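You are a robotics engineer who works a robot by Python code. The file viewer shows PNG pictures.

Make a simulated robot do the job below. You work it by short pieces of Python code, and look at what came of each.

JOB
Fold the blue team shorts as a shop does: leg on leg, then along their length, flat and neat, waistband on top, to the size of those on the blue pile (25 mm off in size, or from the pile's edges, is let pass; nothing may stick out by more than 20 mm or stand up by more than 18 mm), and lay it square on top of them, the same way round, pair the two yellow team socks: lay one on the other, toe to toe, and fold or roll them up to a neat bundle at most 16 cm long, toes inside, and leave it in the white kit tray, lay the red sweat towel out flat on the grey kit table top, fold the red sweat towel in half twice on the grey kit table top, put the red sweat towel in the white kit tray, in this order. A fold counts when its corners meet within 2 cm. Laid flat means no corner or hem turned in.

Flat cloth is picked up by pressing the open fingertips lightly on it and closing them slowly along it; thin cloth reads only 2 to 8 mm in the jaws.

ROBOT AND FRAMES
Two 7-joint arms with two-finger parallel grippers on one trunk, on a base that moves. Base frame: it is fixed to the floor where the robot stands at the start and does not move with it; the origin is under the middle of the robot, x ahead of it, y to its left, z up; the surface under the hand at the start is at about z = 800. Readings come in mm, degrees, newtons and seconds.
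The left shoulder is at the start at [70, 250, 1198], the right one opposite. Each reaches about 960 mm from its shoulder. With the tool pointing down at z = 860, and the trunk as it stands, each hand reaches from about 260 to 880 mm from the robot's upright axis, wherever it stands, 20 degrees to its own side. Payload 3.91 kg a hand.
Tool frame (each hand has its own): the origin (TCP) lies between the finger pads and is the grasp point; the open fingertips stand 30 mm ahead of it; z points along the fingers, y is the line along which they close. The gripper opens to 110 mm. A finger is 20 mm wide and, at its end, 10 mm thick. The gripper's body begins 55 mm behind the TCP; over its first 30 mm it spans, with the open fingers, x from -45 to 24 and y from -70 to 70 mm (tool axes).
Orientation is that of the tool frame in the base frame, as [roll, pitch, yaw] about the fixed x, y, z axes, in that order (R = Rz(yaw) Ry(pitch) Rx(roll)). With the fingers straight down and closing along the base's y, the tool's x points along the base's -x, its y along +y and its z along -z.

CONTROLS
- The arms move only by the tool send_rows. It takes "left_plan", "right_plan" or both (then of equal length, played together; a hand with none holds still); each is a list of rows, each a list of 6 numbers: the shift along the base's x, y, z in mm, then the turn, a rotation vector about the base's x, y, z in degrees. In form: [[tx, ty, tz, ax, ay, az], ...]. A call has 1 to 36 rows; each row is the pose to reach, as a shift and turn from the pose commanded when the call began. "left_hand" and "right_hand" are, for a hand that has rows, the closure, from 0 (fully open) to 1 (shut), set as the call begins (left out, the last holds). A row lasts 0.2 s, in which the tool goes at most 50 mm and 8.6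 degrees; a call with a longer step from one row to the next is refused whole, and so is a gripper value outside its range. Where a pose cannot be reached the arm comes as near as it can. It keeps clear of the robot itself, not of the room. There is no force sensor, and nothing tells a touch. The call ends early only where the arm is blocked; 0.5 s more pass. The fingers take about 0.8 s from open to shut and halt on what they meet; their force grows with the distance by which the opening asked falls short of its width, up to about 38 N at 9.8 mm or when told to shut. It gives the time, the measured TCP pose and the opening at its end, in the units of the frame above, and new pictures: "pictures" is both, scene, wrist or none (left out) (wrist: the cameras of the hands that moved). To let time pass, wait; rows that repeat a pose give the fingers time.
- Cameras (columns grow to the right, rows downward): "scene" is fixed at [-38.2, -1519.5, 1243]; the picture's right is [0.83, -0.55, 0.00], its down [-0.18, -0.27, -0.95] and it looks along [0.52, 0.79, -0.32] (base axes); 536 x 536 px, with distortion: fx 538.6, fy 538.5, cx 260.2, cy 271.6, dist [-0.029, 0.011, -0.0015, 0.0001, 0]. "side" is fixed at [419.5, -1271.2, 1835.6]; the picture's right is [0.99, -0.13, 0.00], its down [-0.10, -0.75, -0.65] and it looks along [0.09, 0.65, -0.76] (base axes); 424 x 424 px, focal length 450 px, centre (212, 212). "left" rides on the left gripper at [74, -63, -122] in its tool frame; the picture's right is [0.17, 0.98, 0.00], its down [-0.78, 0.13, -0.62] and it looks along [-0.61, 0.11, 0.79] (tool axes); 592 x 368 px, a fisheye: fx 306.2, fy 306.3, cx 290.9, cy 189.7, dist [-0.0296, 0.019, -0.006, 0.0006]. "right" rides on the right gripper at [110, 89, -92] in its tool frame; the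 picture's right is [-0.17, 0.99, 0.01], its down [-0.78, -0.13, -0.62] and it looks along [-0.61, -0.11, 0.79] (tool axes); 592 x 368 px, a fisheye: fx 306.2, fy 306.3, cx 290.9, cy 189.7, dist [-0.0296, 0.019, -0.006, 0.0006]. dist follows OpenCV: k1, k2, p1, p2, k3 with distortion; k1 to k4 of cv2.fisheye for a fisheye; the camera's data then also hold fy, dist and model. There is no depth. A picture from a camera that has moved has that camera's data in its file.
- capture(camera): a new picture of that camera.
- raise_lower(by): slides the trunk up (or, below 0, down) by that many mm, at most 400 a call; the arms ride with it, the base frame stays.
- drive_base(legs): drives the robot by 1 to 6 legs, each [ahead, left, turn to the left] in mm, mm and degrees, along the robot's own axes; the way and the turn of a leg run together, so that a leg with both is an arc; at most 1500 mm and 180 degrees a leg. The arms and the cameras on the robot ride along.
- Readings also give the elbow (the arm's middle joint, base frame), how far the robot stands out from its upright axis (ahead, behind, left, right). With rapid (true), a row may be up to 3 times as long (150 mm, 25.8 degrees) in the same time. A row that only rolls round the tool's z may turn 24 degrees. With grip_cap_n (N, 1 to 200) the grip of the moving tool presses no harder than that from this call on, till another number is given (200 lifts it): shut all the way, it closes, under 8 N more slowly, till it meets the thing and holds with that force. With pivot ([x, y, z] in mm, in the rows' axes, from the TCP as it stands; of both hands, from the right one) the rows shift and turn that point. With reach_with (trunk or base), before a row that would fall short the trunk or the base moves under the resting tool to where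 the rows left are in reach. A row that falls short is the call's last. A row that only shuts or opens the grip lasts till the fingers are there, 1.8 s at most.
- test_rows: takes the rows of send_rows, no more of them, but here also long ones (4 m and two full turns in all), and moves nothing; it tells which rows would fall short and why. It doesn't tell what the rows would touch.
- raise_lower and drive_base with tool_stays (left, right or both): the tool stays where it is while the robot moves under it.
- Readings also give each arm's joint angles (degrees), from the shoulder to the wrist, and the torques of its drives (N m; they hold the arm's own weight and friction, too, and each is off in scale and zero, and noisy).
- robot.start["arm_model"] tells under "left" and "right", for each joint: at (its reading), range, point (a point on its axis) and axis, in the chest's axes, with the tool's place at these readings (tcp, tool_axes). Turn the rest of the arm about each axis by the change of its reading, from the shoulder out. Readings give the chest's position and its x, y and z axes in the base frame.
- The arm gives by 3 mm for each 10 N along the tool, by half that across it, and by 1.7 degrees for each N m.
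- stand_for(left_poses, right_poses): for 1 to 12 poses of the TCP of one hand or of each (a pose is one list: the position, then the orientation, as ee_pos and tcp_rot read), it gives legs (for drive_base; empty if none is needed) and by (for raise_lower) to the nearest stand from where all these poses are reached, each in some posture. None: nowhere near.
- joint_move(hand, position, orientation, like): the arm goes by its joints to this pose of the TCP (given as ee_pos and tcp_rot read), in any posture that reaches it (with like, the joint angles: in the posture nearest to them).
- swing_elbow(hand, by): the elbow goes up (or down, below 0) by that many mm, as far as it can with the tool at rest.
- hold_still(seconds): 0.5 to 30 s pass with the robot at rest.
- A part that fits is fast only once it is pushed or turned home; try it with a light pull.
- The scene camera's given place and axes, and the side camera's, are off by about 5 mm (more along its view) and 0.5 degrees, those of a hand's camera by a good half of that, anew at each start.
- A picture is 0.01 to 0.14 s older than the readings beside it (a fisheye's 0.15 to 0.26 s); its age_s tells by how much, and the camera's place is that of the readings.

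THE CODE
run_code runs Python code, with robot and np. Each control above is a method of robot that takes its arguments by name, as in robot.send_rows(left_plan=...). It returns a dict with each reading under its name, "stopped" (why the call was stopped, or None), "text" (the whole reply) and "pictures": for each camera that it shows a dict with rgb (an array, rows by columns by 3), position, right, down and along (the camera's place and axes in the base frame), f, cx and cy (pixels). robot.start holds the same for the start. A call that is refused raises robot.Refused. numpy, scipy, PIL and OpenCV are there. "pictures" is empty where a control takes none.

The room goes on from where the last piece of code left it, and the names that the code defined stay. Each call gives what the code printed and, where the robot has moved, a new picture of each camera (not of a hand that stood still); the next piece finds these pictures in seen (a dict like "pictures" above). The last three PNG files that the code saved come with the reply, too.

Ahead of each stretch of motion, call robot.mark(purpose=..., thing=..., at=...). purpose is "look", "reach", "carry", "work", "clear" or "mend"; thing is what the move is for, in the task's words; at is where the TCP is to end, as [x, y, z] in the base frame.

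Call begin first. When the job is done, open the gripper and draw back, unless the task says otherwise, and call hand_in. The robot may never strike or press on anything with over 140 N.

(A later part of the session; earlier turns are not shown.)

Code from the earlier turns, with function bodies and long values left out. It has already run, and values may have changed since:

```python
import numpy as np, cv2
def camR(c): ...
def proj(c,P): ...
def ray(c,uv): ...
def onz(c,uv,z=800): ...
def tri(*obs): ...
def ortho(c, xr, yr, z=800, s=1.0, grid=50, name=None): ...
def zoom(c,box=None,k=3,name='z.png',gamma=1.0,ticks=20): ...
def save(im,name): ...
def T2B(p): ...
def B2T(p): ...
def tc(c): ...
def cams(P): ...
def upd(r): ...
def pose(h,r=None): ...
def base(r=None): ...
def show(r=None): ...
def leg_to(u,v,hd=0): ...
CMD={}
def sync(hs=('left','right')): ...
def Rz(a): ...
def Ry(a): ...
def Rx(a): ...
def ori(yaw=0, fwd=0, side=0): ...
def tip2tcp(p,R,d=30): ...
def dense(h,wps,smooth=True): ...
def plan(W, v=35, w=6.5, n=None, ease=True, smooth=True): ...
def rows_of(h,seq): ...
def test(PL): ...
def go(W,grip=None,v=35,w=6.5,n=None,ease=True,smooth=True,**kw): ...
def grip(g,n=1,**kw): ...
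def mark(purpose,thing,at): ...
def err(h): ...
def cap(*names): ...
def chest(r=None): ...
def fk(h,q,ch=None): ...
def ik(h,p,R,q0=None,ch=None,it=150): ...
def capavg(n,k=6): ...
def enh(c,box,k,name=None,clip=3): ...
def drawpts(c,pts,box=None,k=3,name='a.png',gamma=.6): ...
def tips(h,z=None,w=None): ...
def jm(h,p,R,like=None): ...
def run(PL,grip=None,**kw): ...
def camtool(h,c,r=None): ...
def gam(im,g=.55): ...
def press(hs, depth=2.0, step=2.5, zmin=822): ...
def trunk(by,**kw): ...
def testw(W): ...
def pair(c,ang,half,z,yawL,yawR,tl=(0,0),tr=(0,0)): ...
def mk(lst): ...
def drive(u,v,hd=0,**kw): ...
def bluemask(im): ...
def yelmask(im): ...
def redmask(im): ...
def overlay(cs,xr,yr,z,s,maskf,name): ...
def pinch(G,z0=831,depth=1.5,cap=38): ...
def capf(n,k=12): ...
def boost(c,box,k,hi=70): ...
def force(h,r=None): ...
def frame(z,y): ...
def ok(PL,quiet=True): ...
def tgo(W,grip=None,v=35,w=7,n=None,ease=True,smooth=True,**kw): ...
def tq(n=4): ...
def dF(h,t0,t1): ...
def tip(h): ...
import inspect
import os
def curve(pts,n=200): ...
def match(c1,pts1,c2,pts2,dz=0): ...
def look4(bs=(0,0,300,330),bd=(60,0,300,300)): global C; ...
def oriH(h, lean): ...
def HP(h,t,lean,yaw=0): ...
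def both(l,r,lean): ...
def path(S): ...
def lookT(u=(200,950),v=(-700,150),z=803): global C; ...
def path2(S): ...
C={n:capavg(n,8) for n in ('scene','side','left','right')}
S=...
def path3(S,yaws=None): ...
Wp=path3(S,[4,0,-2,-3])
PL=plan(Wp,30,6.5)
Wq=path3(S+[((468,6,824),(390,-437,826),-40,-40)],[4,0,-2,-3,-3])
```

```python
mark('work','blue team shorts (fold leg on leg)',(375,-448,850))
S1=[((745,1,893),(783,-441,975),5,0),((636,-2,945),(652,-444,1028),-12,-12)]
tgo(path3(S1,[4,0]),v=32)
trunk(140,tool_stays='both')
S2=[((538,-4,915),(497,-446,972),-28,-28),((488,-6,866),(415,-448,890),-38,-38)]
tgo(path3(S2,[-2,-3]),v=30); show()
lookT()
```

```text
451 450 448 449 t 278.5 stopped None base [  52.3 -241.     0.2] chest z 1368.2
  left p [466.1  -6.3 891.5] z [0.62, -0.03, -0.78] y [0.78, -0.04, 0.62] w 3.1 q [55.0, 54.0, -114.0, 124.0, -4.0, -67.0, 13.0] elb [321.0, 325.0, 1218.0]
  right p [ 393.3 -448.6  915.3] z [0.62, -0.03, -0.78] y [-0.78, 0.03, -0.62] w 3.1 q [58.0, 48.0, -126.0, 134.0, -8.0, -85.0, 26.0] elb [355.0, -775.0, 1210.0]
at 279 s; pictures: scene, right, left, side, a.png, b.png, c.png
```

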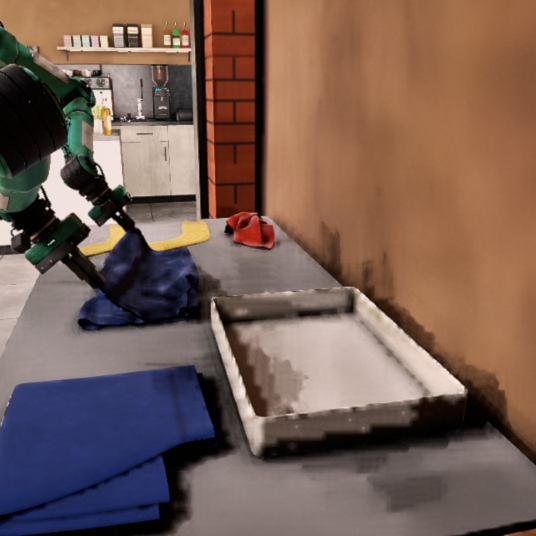

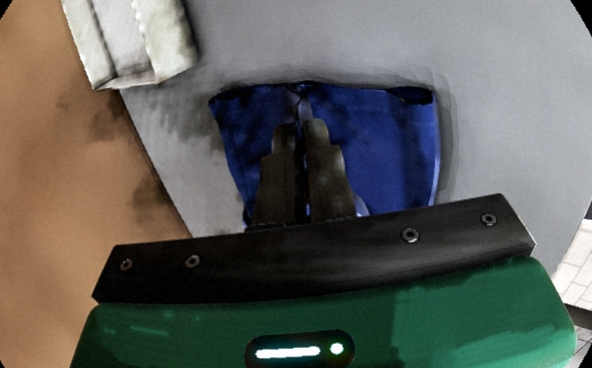

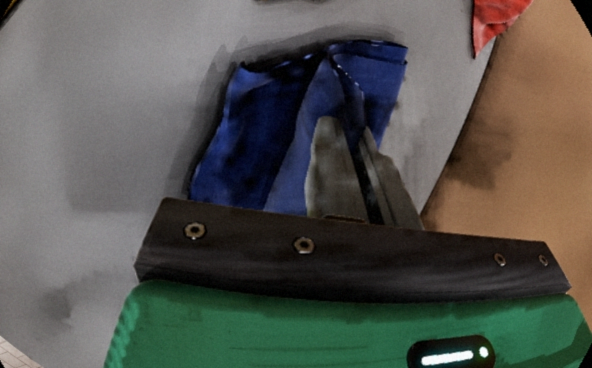

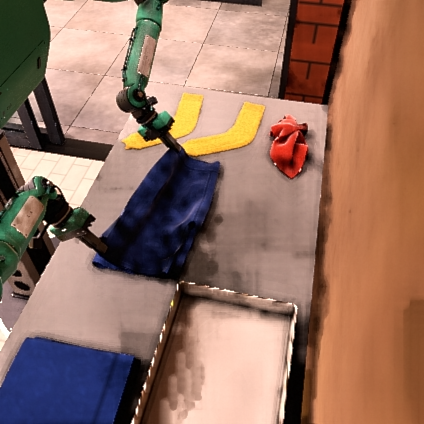

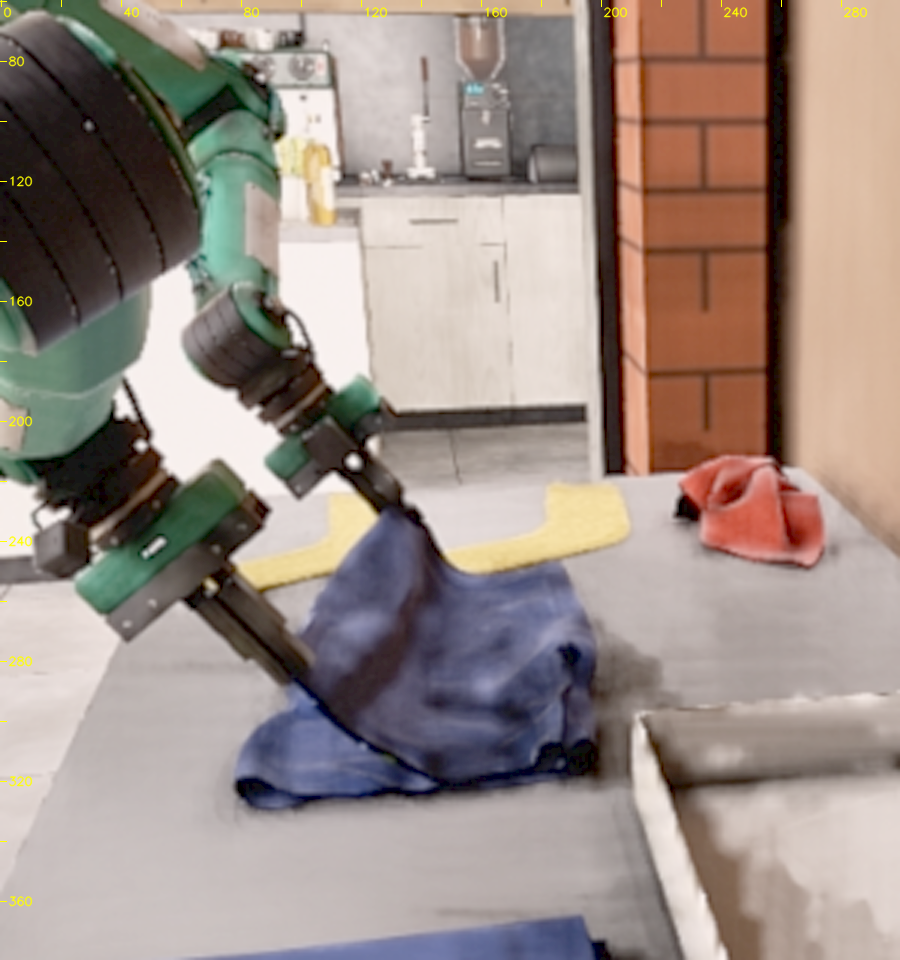

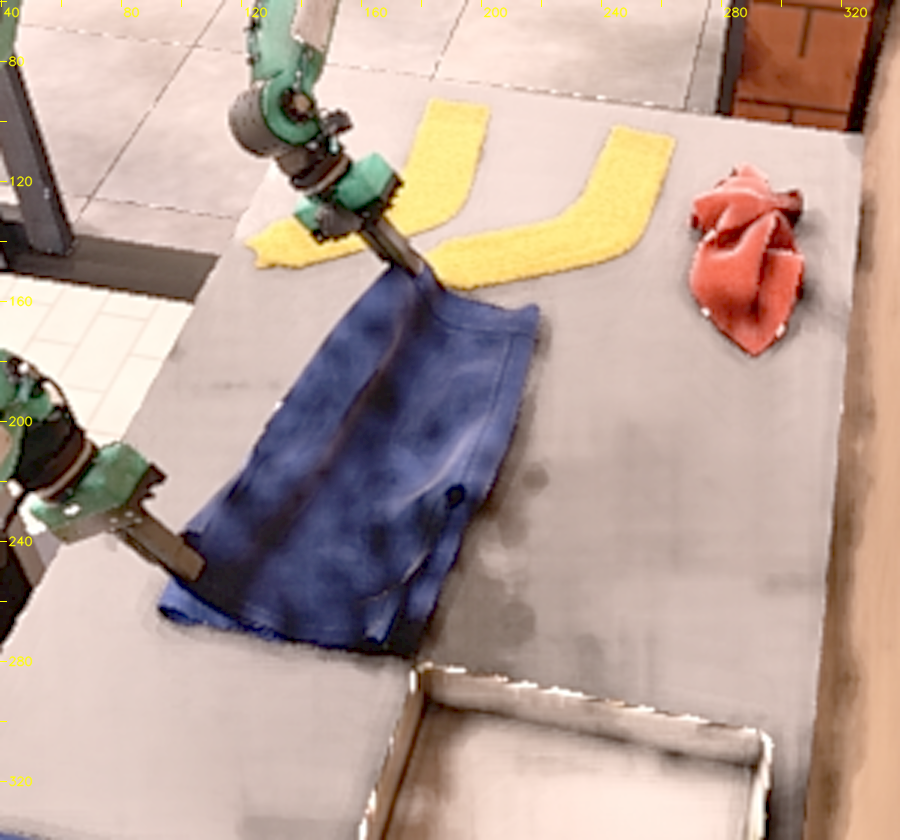

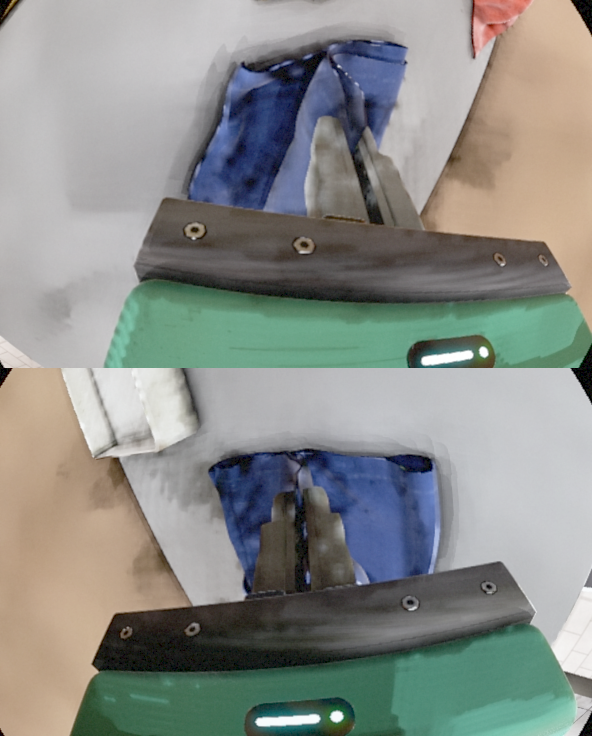

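```python
C={n:capavg(n,8) for n in ('scene','side','left','right')}
zoom(C['left'],(170,20,430,220),4,'a.png',0.45); zoom(C['right'],(190,60,460,240),4,'b.png',0.45)
save(gam(ortho(C['side'],(300,700),(-520,80),806,1.8,50,None),0.5),'c.png')
print('W top',tri((C['left'],(240,63)),((C['scene']),(129.5,250))))
print('H',tri((C['right'],(433,95)),((C['side']),(93,262))),tri((C['right'],(433,95)),((C['scene']),(78.5,322))))
print('IB',tri((C['right'],(210,104)),((C['scene']),(198,313))), 'waist fold',tri((C['left'],(408,47)),((C['side']),(219,162))))
```

```text
W top (array([460.5,  21.8, 823.6]), [5.2, 5.2])
H (array([ 364.6, -446.9,  817.3]), [5.2, 5.2]) (array([ 364.9, -453.7,  825.2]), [4.2, 4.2])
IB (array([ 599. , -430.5,  816.6]), [2.6, 2.6]) waist fold (array([616.5,  27.1, 817.2]), [3.9, 3.9])
at 279 s; pictures: a.png, b.png, c.png
```

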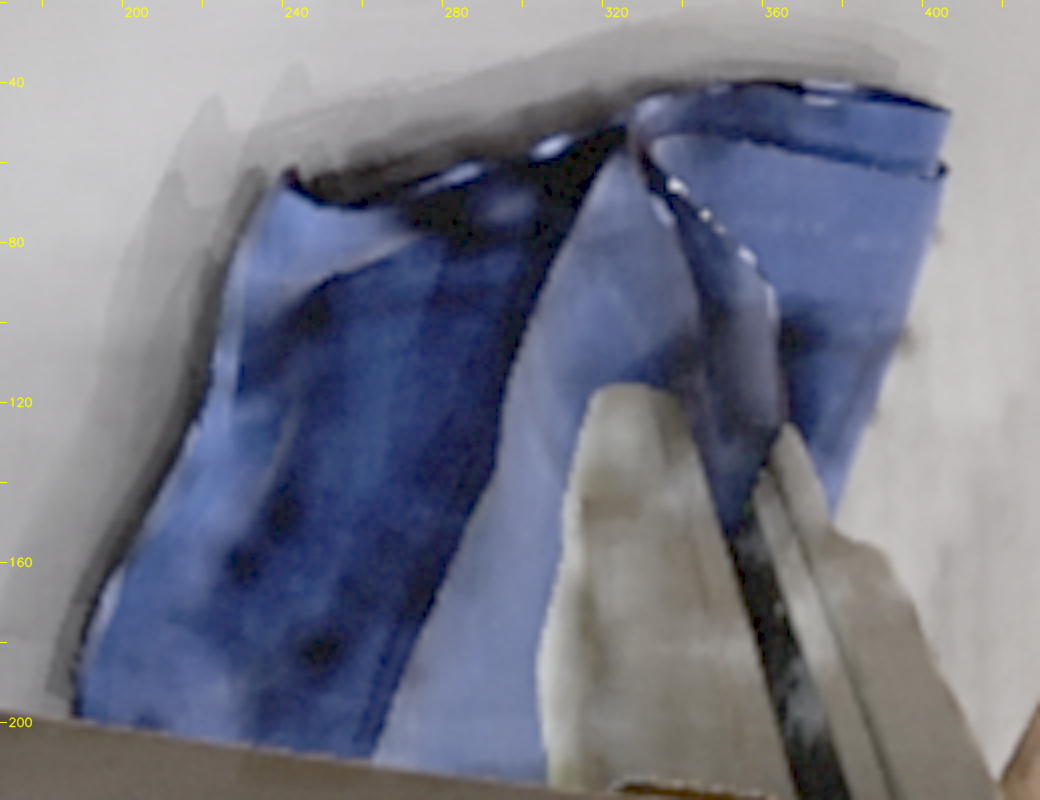

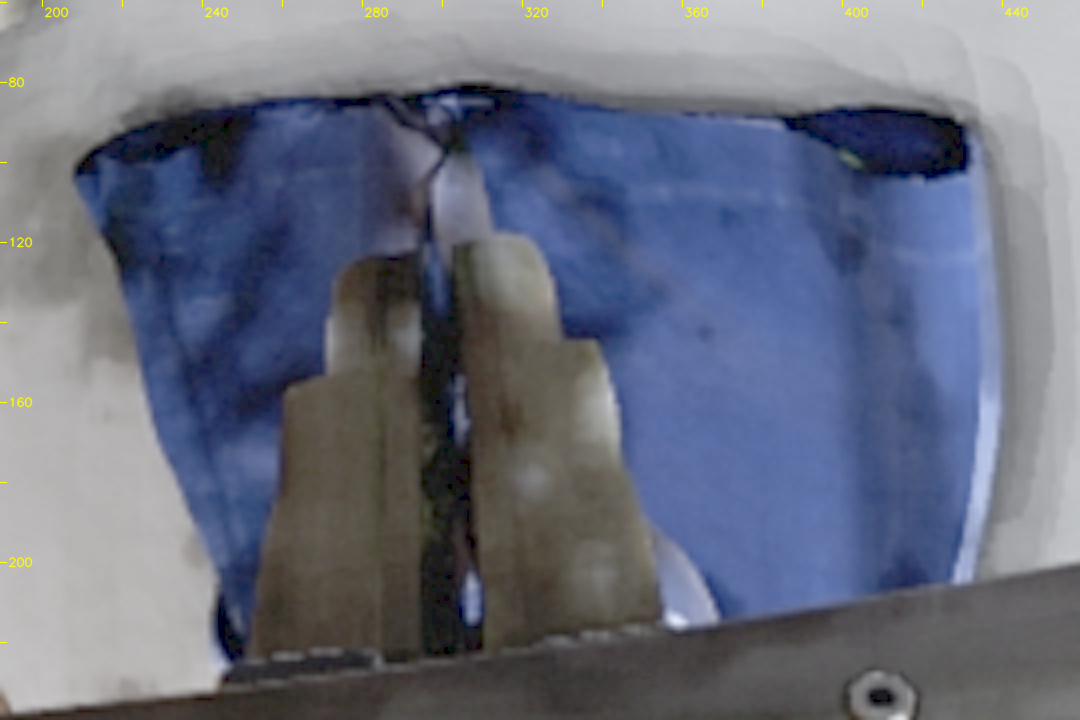

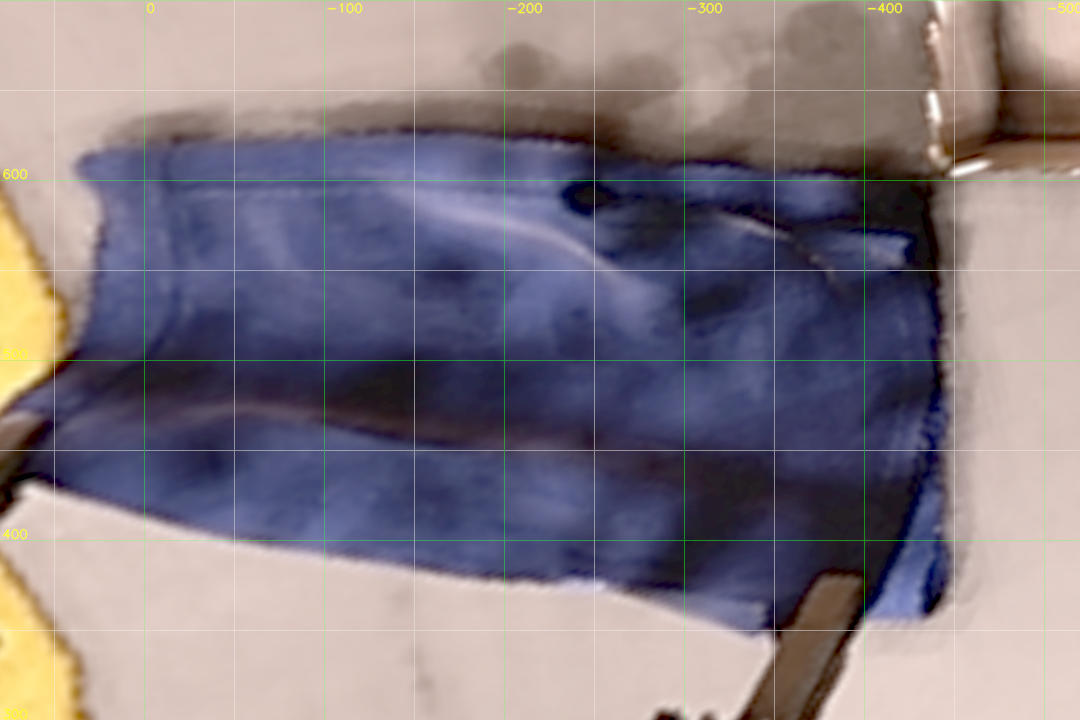

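```python
mark('mend','blue team shorts (re-lay the top leg)',(370,-438,847))
S3=[((565,0,928),(535,-443,995),-30,-30),((645,3,957),(660,-438,1055),-22,-22)]
tgo(path3(S3,[-2,0]),v=35)
mark('work','blue team shorts (fold leg on leg)',(370,-438,847))
S4=[((600,4,942),(590,-438,1020),-26,-26),((545,4,893),(495,-438,928),-34,-34),((492,4,841),(412,-438,848),-40,-40)]
tgo(path3(S4,[0,-2,-3]),v=30); show()
C={n:capavg(n,8) for n in ('scene','side','left','right')}
save(np.hstack([zoom(C['left'],(150,0,450,240),2,None,0.45),zoom(C['right'],(150,0,450,240),2,None,0.45)]),'a.png')
zoom(C['scene'],(40,200,240,350),5,'b.png',0.5)
save(gam(ortho(C['side'],(300,700),(-520,80),808,1.8,50,None),0.5),'c.png')
```

```text
449 452 449 446 449 t 284.5 stopped None base [  52.3 -241.     0.2] chest z 1369.1
  left p [468.8   4.  866.1] z [0.64, -0.04, -0.76] y [0.76, -0.04, 0.65] w 3.1 q [52.0, 54.0, -115.0, 120.0, -10.0, -64.0, 16.0] elb [316.0, 324.0, 1210.0]
  right p [ 389.7 -438.4  872.7] z [0.65, -0.03, -0.76] y [-0.76, 0.03, -0.65] w 3.1 q [53.0, 44.0, -126.0, 127.0, -13.0, -85.0, 29.0] elb [355.0, -754.0, 1179.0]
at 285 s; pictures: scene, right, left, side, a.png, b.png, c.png
```

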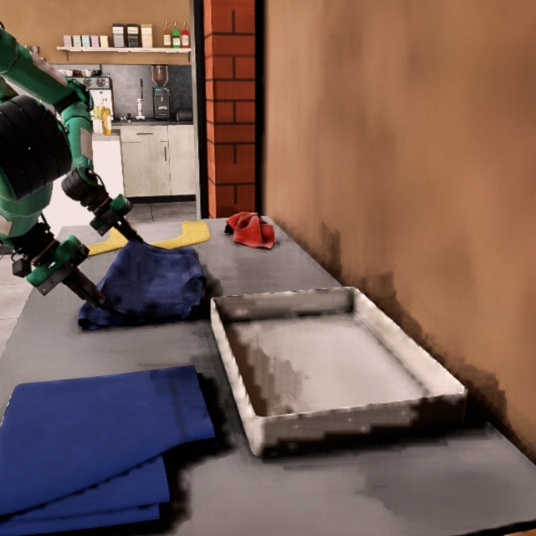

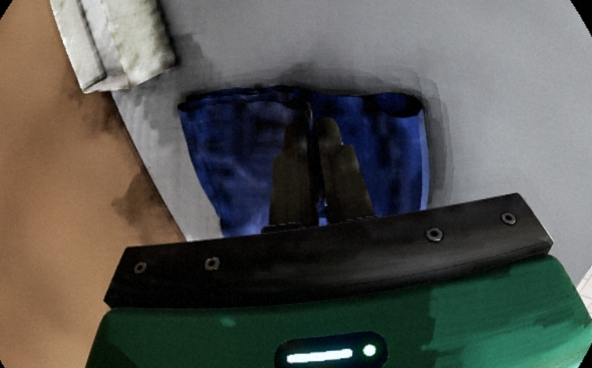

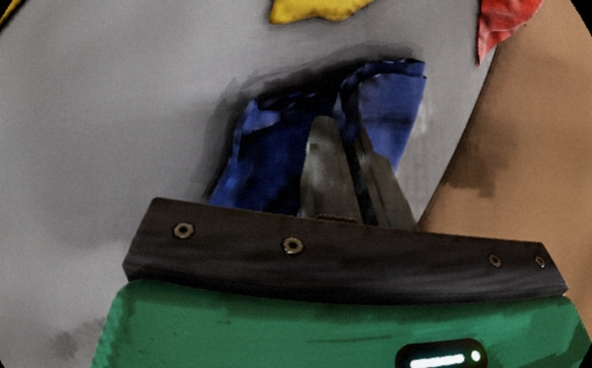

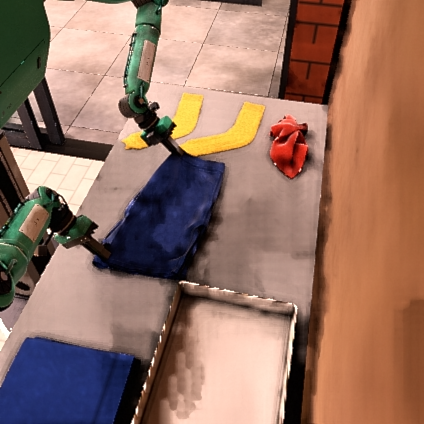

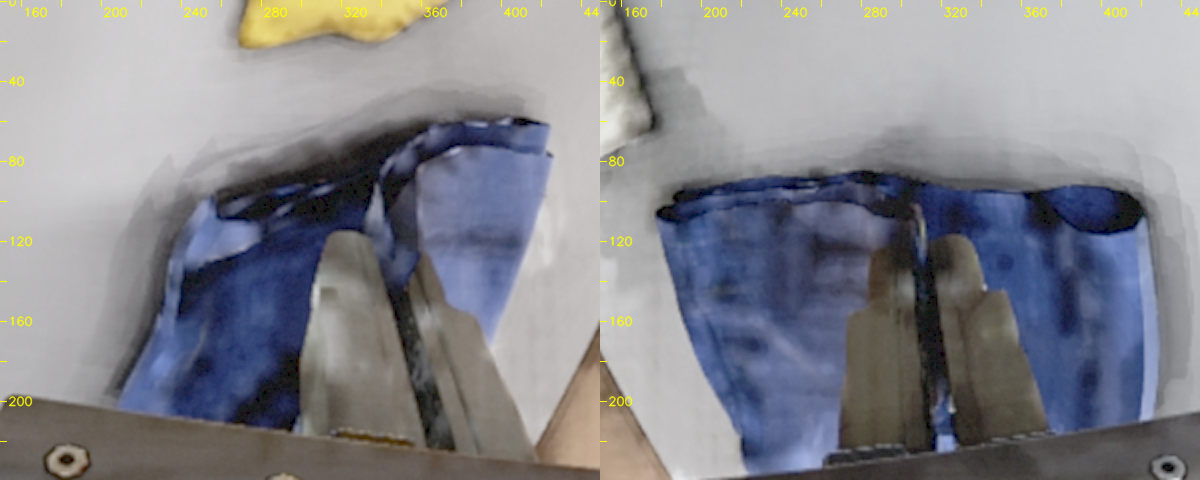

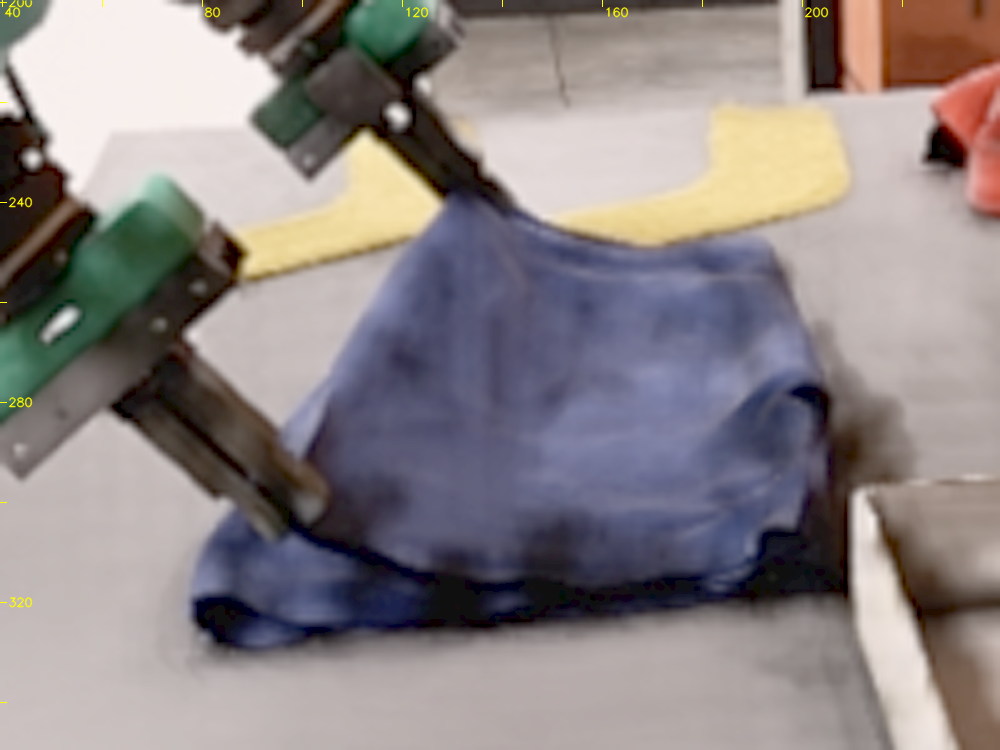

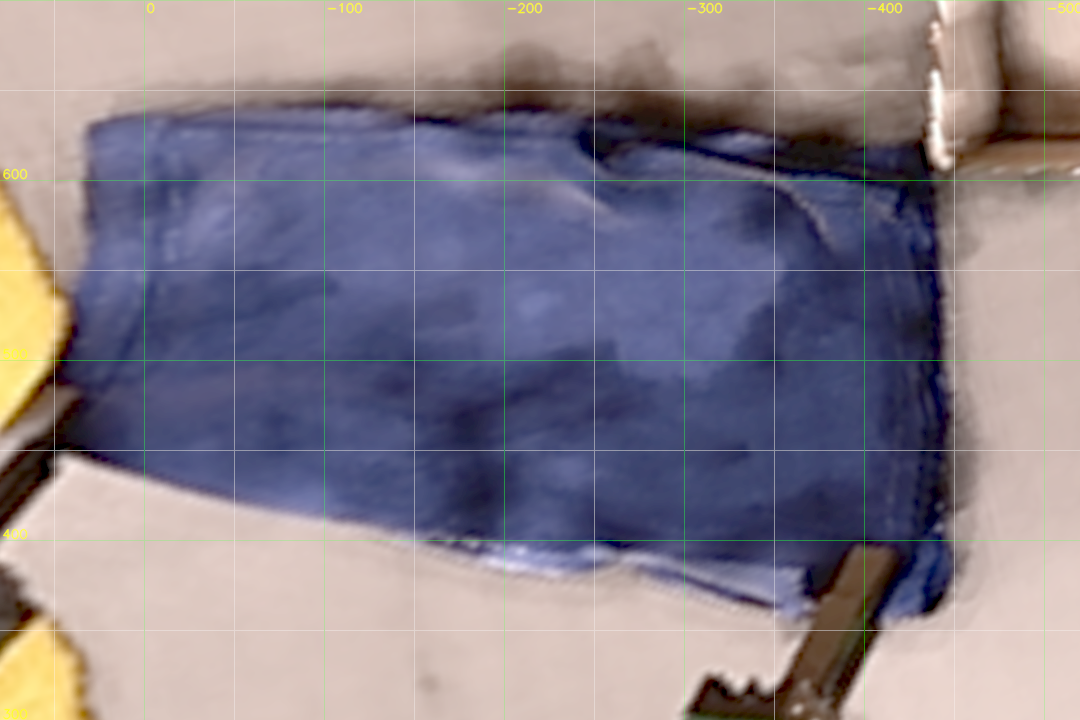

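```python
tgo(path3([((473,5,826),(384,-438,828),-42,-42)],[-3]),v=20)
mark('clear','blue team shorts',(330,-436,960))
grip({'left':24,'right':26},n=3)
W={}
for h in ('left','right'):
    p,R=CMD[h]; z=R[:,2]
    W[h]=[(p-35*z+[-8,0,-6],R),(p-70*z+[0,0,45],R)]
tgo(W,v=25); show()
C={n:capavg(n,8) for n in ('scene','side','left','right')}
save(np.hstack([zoom(C['left'],(150,0,450,240),2,None,0.45),zoom(C['right'],(150,0,450,240),2,None,0.45)]),'a.png')
zoom(C['scene'],(40,200,240,350),5,'b.png',0.5)
save(gam(ortho(C['side'],(300,700),(-520,80),810,1.8,50,None),0.5),'c.png')
```

```text
452 t 289.3 stopped None base [  52.3 -241.     0.2] chest z 1369.0
  left p [403.1   7.1 947.3] z [0.67, -0.03, -0.74] y [0.74, -0.04, 0.67] w 24.2 q [52.0, 61.0, -116.0, 137.0, -15.0, -76.0, 14.0] elb [281.0, 354.0, 1233.0]
  right p [ 313.8 -436.4  949.1] z [0.67, -0.03, -0.74] y [-0.74, 0.03, -0.67] w 26.1 q [39.0, 49.0, -119.0, 142.0, -24.0, -99.0, 19.0] elb [288.0, -781.0, 1150.0]
at 289 s; pictures: scene, right, left, side, a.png, b.png, c.png
```

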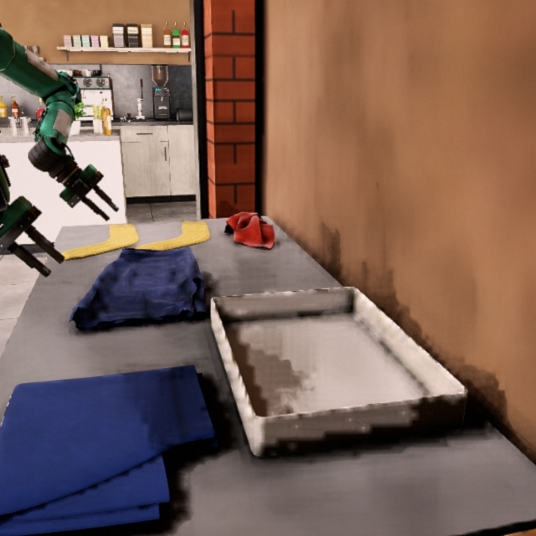

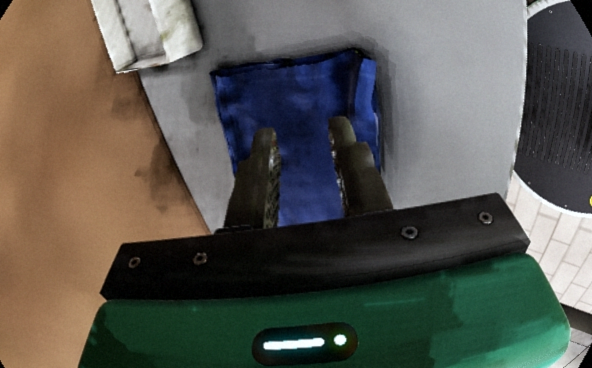

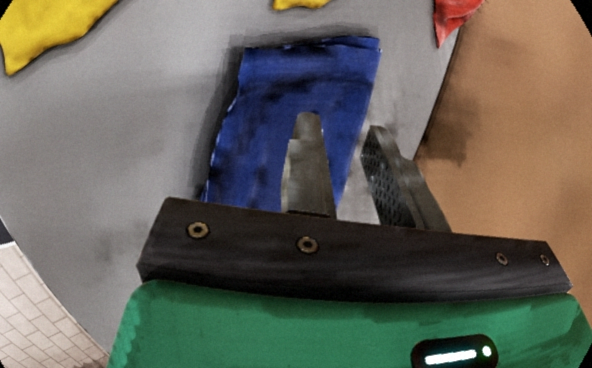

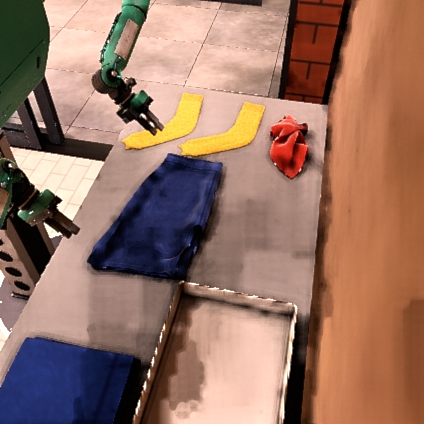

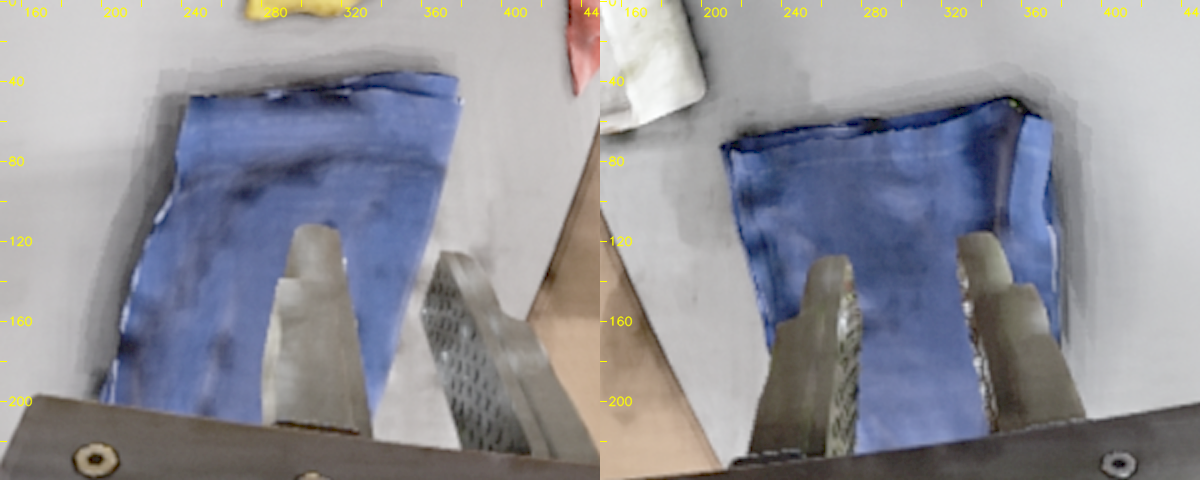

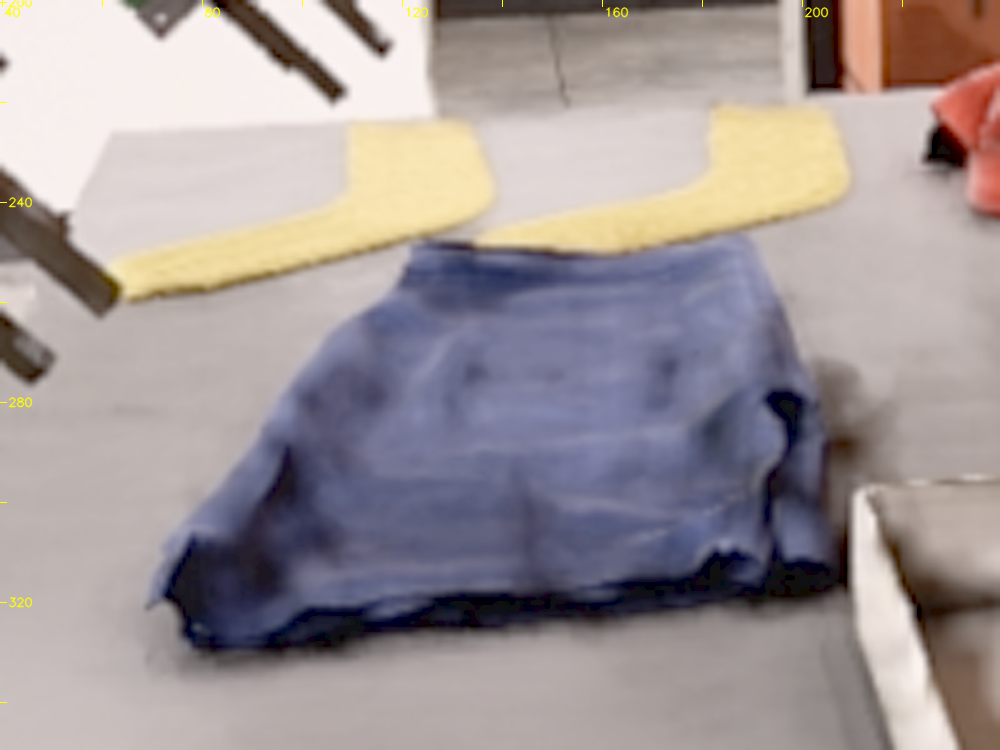

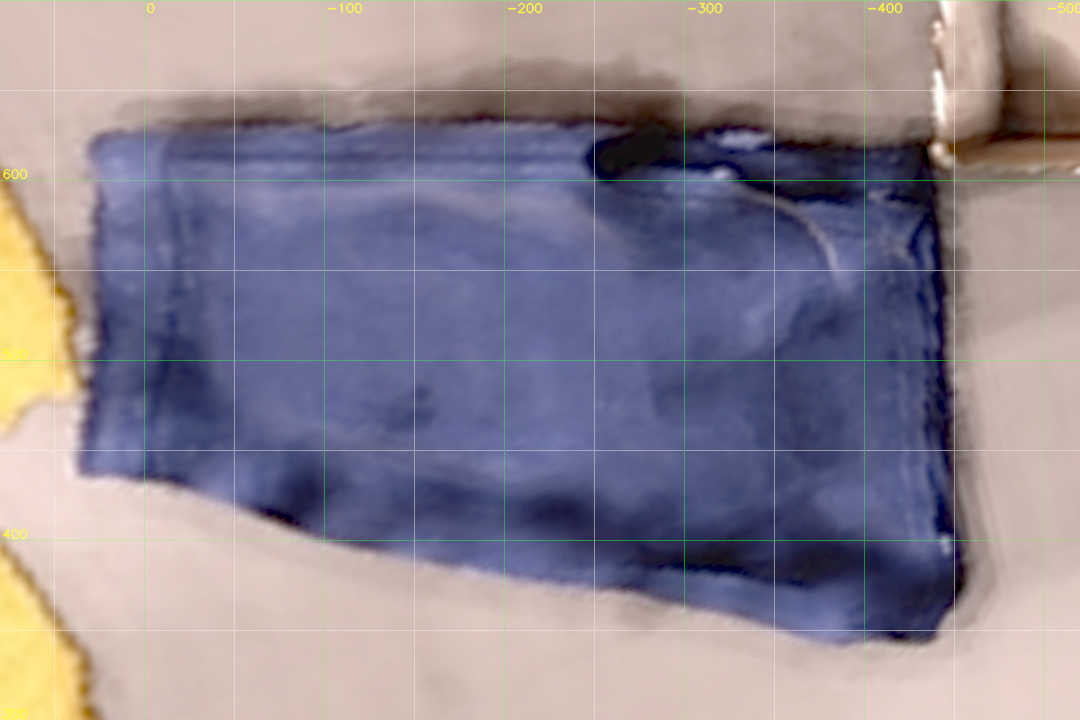

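```python
zoom(C['right'],(290,30,410,190),6,'a.png',0.4,10); zoom(C['side'],(80,220,150,285),12,'b.png',0.4,10); zoom(C['left'],(200,20,400,140),5,'c.png',0.45,10)
print('peak',tri((C['right'],(357,50)),(C['scene'],(78,308))))
print('edge',tri((C['right'],(375,60)),(C['scene'],(69,321))))
print('W',tri((C['left'],(245,48)),(C['scene'],(122,248.5))),tri((C['left'],(245,48)),(C['side'],(167.5,154))))
print('Wc',tri((C['left'],(380,51)),(C['scene'],(189,247))),tri((C['left'],(380,51)),(C['side'],(221,163))))
print('crotch',tri((C['side'],(199,226)),(C['scene'],(196,278))))
print('IA',tri((C['right'],(212,73)),(C['scene'],(192,313))))
```

```text
peak (array([ 360.4, -462.2,  849. ]), [14.5, 14.5])
edge (array([ 348.1, -453.7,  827.6]), [4.8, 4.8])
W (array([440.6,  28.1, 826.8]), [5.5, 5.5]) (array([439.6,  24.1, 816.7]), [1.6, 1.6])
Wc (array([626.3,  17.1, 823.2]), [2.5, 2.5]) (array([623.8,  16.2, 821. ]), [1.0, 1.0])
crotch (array([ 616.4, -263.8,  829.8]), [2.3, 2.3])
IA (array([ 584.9, -441.8,  820.4]), [0.4, 0.4])
at 289 s; pictures: a.png, b.png, c.png
```

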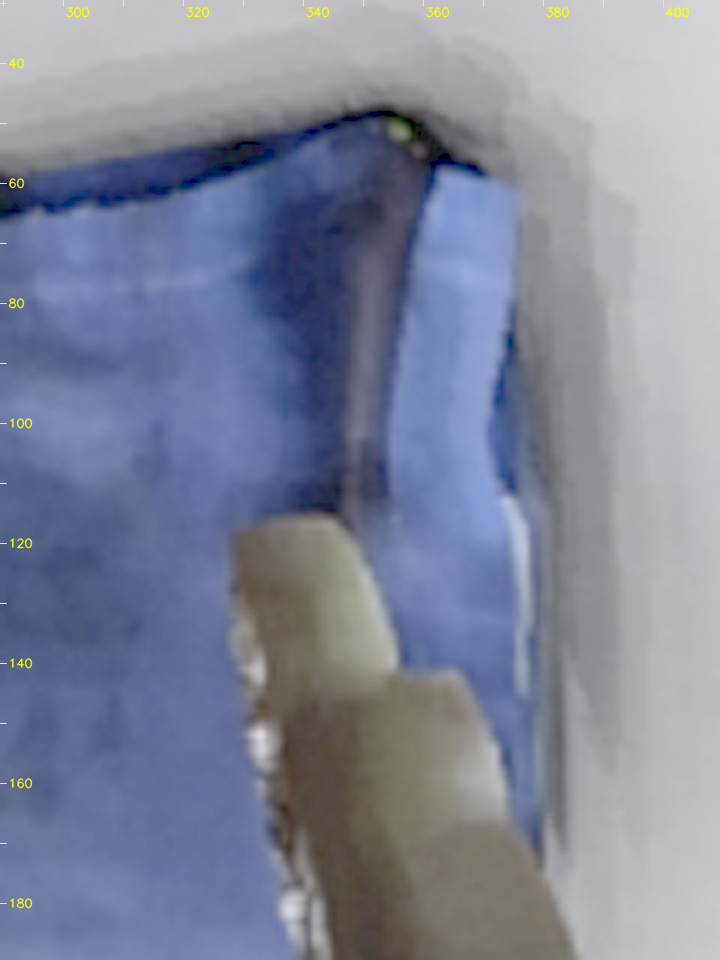

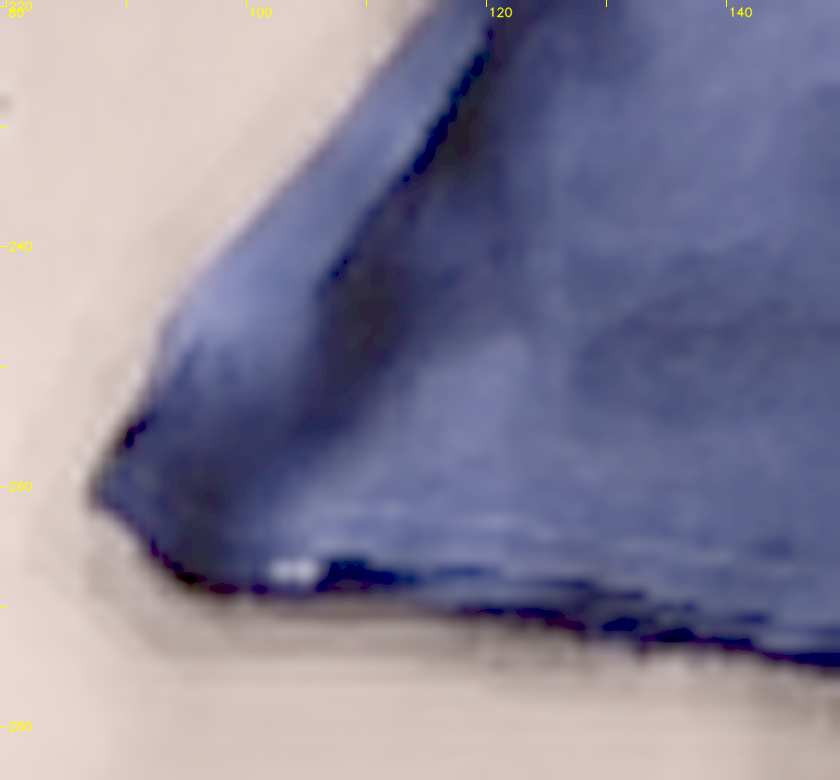

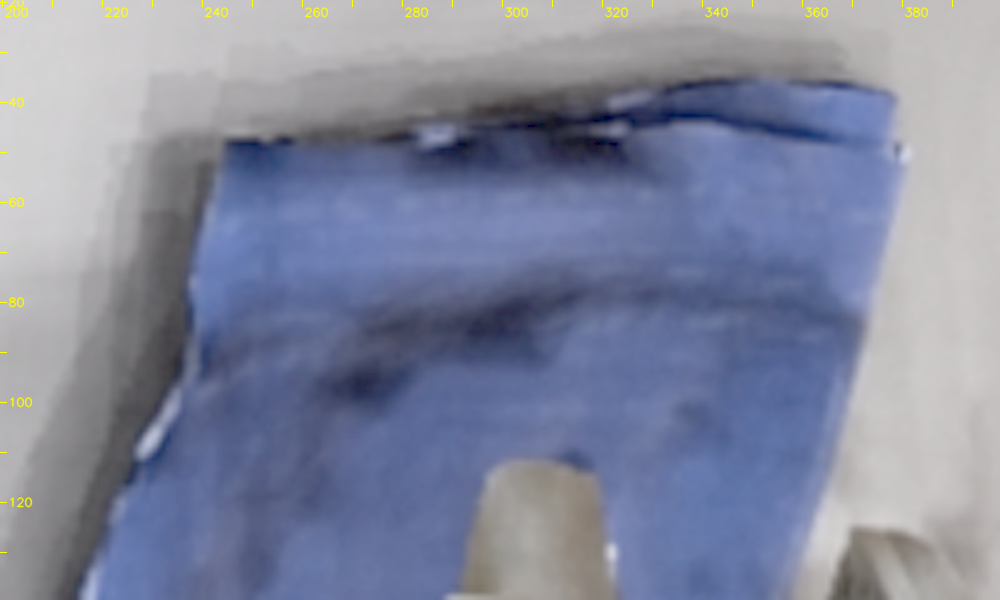

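```python
mark('mend','blue team shorts (line up the top leg)',(400,5,842))
pl=HP('left',(412,5,822),-45,0); pr=(np.array([372,-432,905.]),ori(90))
ml=HP('left',(400,6,870),-44,0); mr=(np.array([345,-434,935.]),oriH('right',-20))
tgo({'left':[ml,pl],'right':[mr,pr]},grip={'left':26,'right':32}); show()
C={n:capavg(n,8) for n in ('scene','side','left','right')}
drawpts(C['left'],np.array([[440,24,817],[460,22,815],[460,22,800],[440,22,800.]]),(180,0,460,220),4,'a.png',0.45)
drawpts(C['right'],tips('right',815),(120,20,400,260),4,'b.png',0.45)
zoom(C['scene'],(50,280,130,345),12,'c.png',0.35,10)
```

```text
t 291.3 stopped None base [  52.3 -241.     0.2] chest z 1368.0
  left p [387.    3.9 845.4] z [0.71, -0.0, -0.71] y [0.71, -0.0, 0.71] w 26.1 q [41.0, 53.0, -118.0, 122.0, -26.0, -75.0, 25.0] elb [285.0, 321.0, 1171.0]
  right p [ 370.1 -434.6  906.8] z [0.0, 0.0, -1.0] y [-1.0, 0.0, -0.0] w 32.0 q [56.0, 51.0, -106.0, 129.0, 44.0, -74.0, -1.0] elb [343.0, -786.0, 1215.0]
at 291 s; pictures: scene, right, left, side, a.png, b.png, c.png
```

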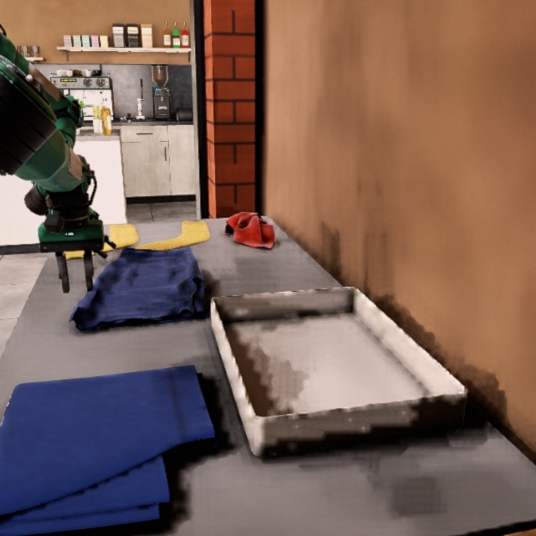

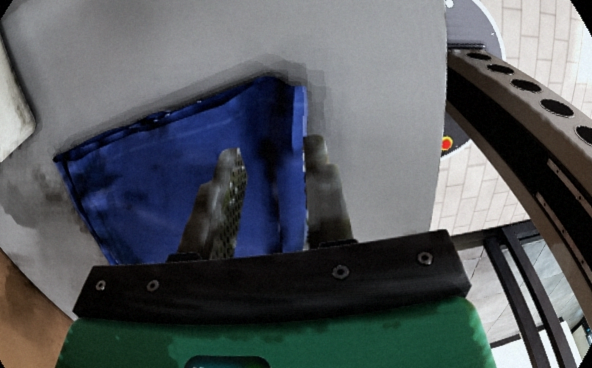

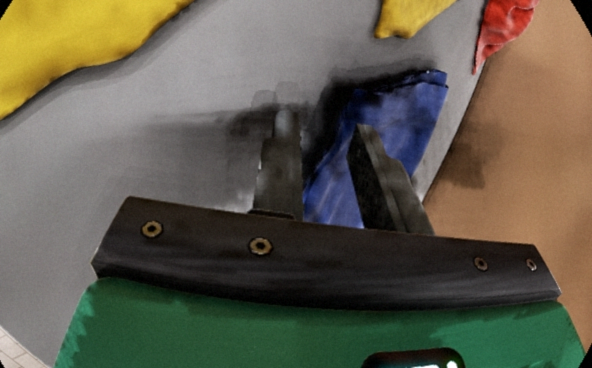

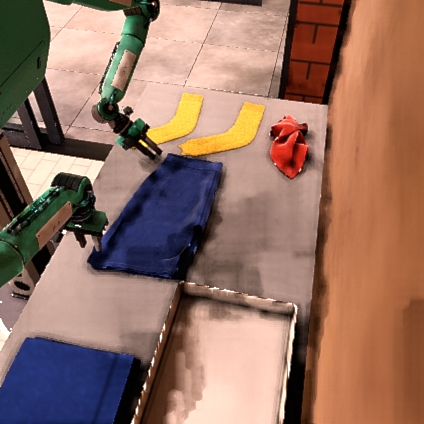

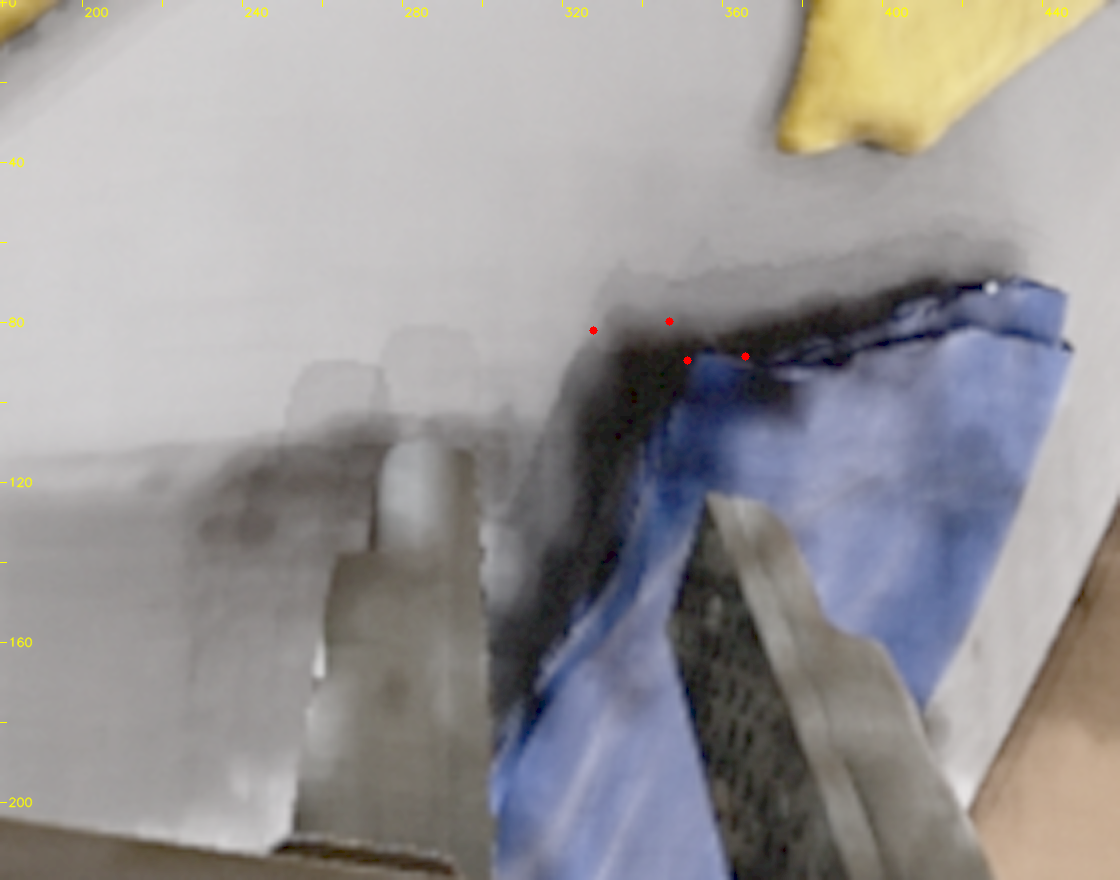

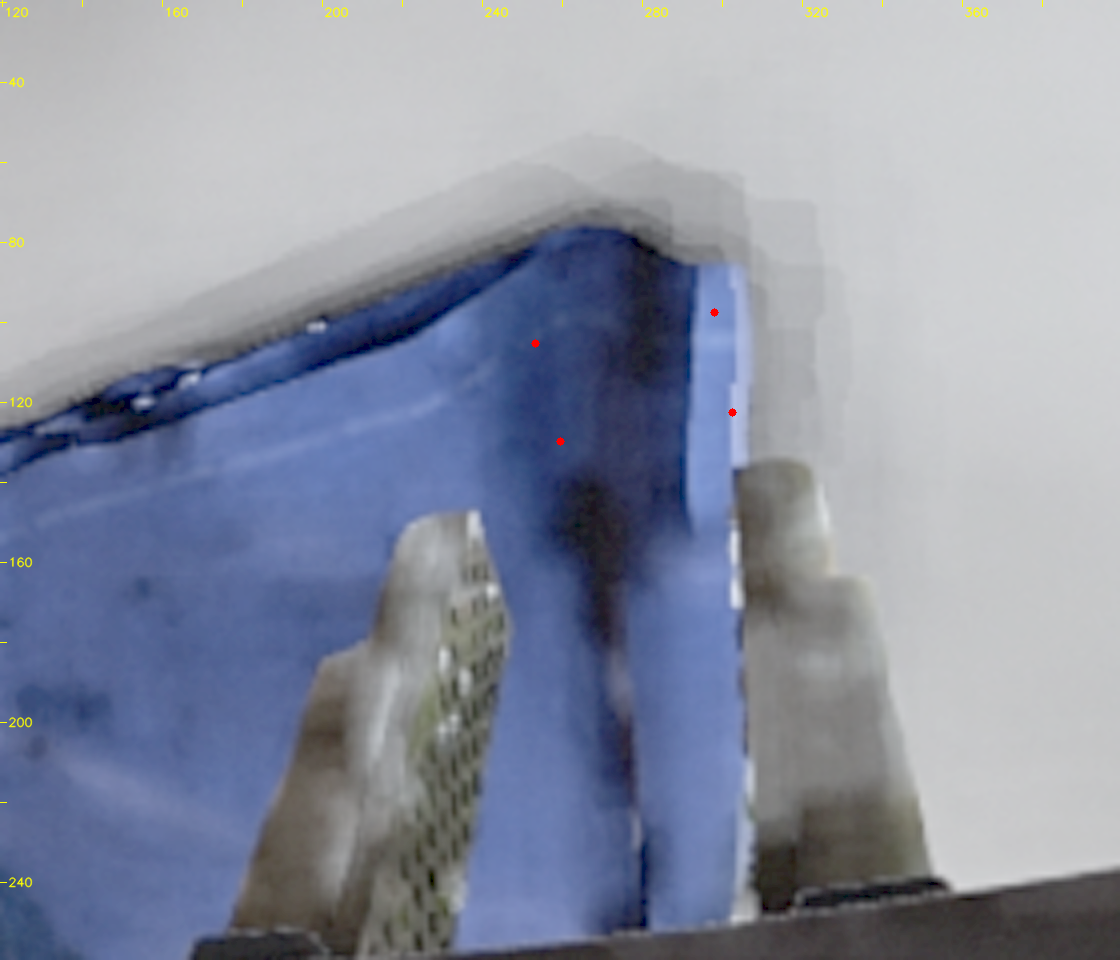

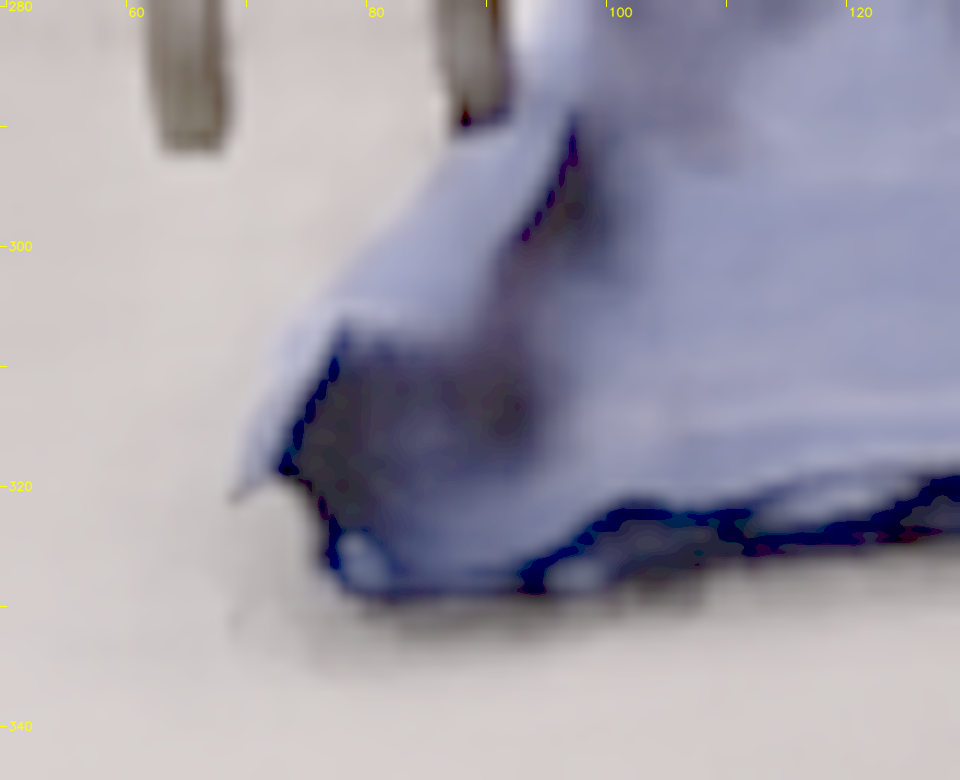

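```python
import json,glob
fs=sorted(glob.glob('pics/*_right.json'),key=lambda s:int(os.path.basename(s).split('_')[0]))
print(fs[-1],open(fs[-1]).read()[:600])
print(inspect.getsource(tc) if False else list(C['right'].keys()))
last=None
for f in fs[-40:]:
    j=json.load(open(f)); p=np.round(B2T(np.array(j['position'])))
    if last is None or np.abs(p-last).max()>3: print(f,p)
    last=p
```

```text
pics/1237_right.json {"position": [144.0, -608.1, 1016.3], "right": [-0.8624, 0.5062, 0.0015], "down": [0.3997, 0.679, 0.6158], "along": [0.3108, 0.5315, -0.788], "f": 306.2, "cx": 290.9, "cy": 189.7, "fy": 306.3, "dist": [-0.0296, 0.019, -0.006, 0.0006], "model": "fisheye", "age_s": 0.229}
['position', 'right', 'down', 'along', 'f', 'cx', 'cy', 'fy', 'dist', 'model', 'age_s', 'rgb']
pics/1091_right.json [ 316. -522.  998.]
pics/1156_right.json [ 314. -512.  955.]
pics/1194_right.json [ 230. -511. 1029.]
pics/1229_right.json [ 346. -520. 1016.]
at 291 s; pictures: none, as the robot has not moved
```

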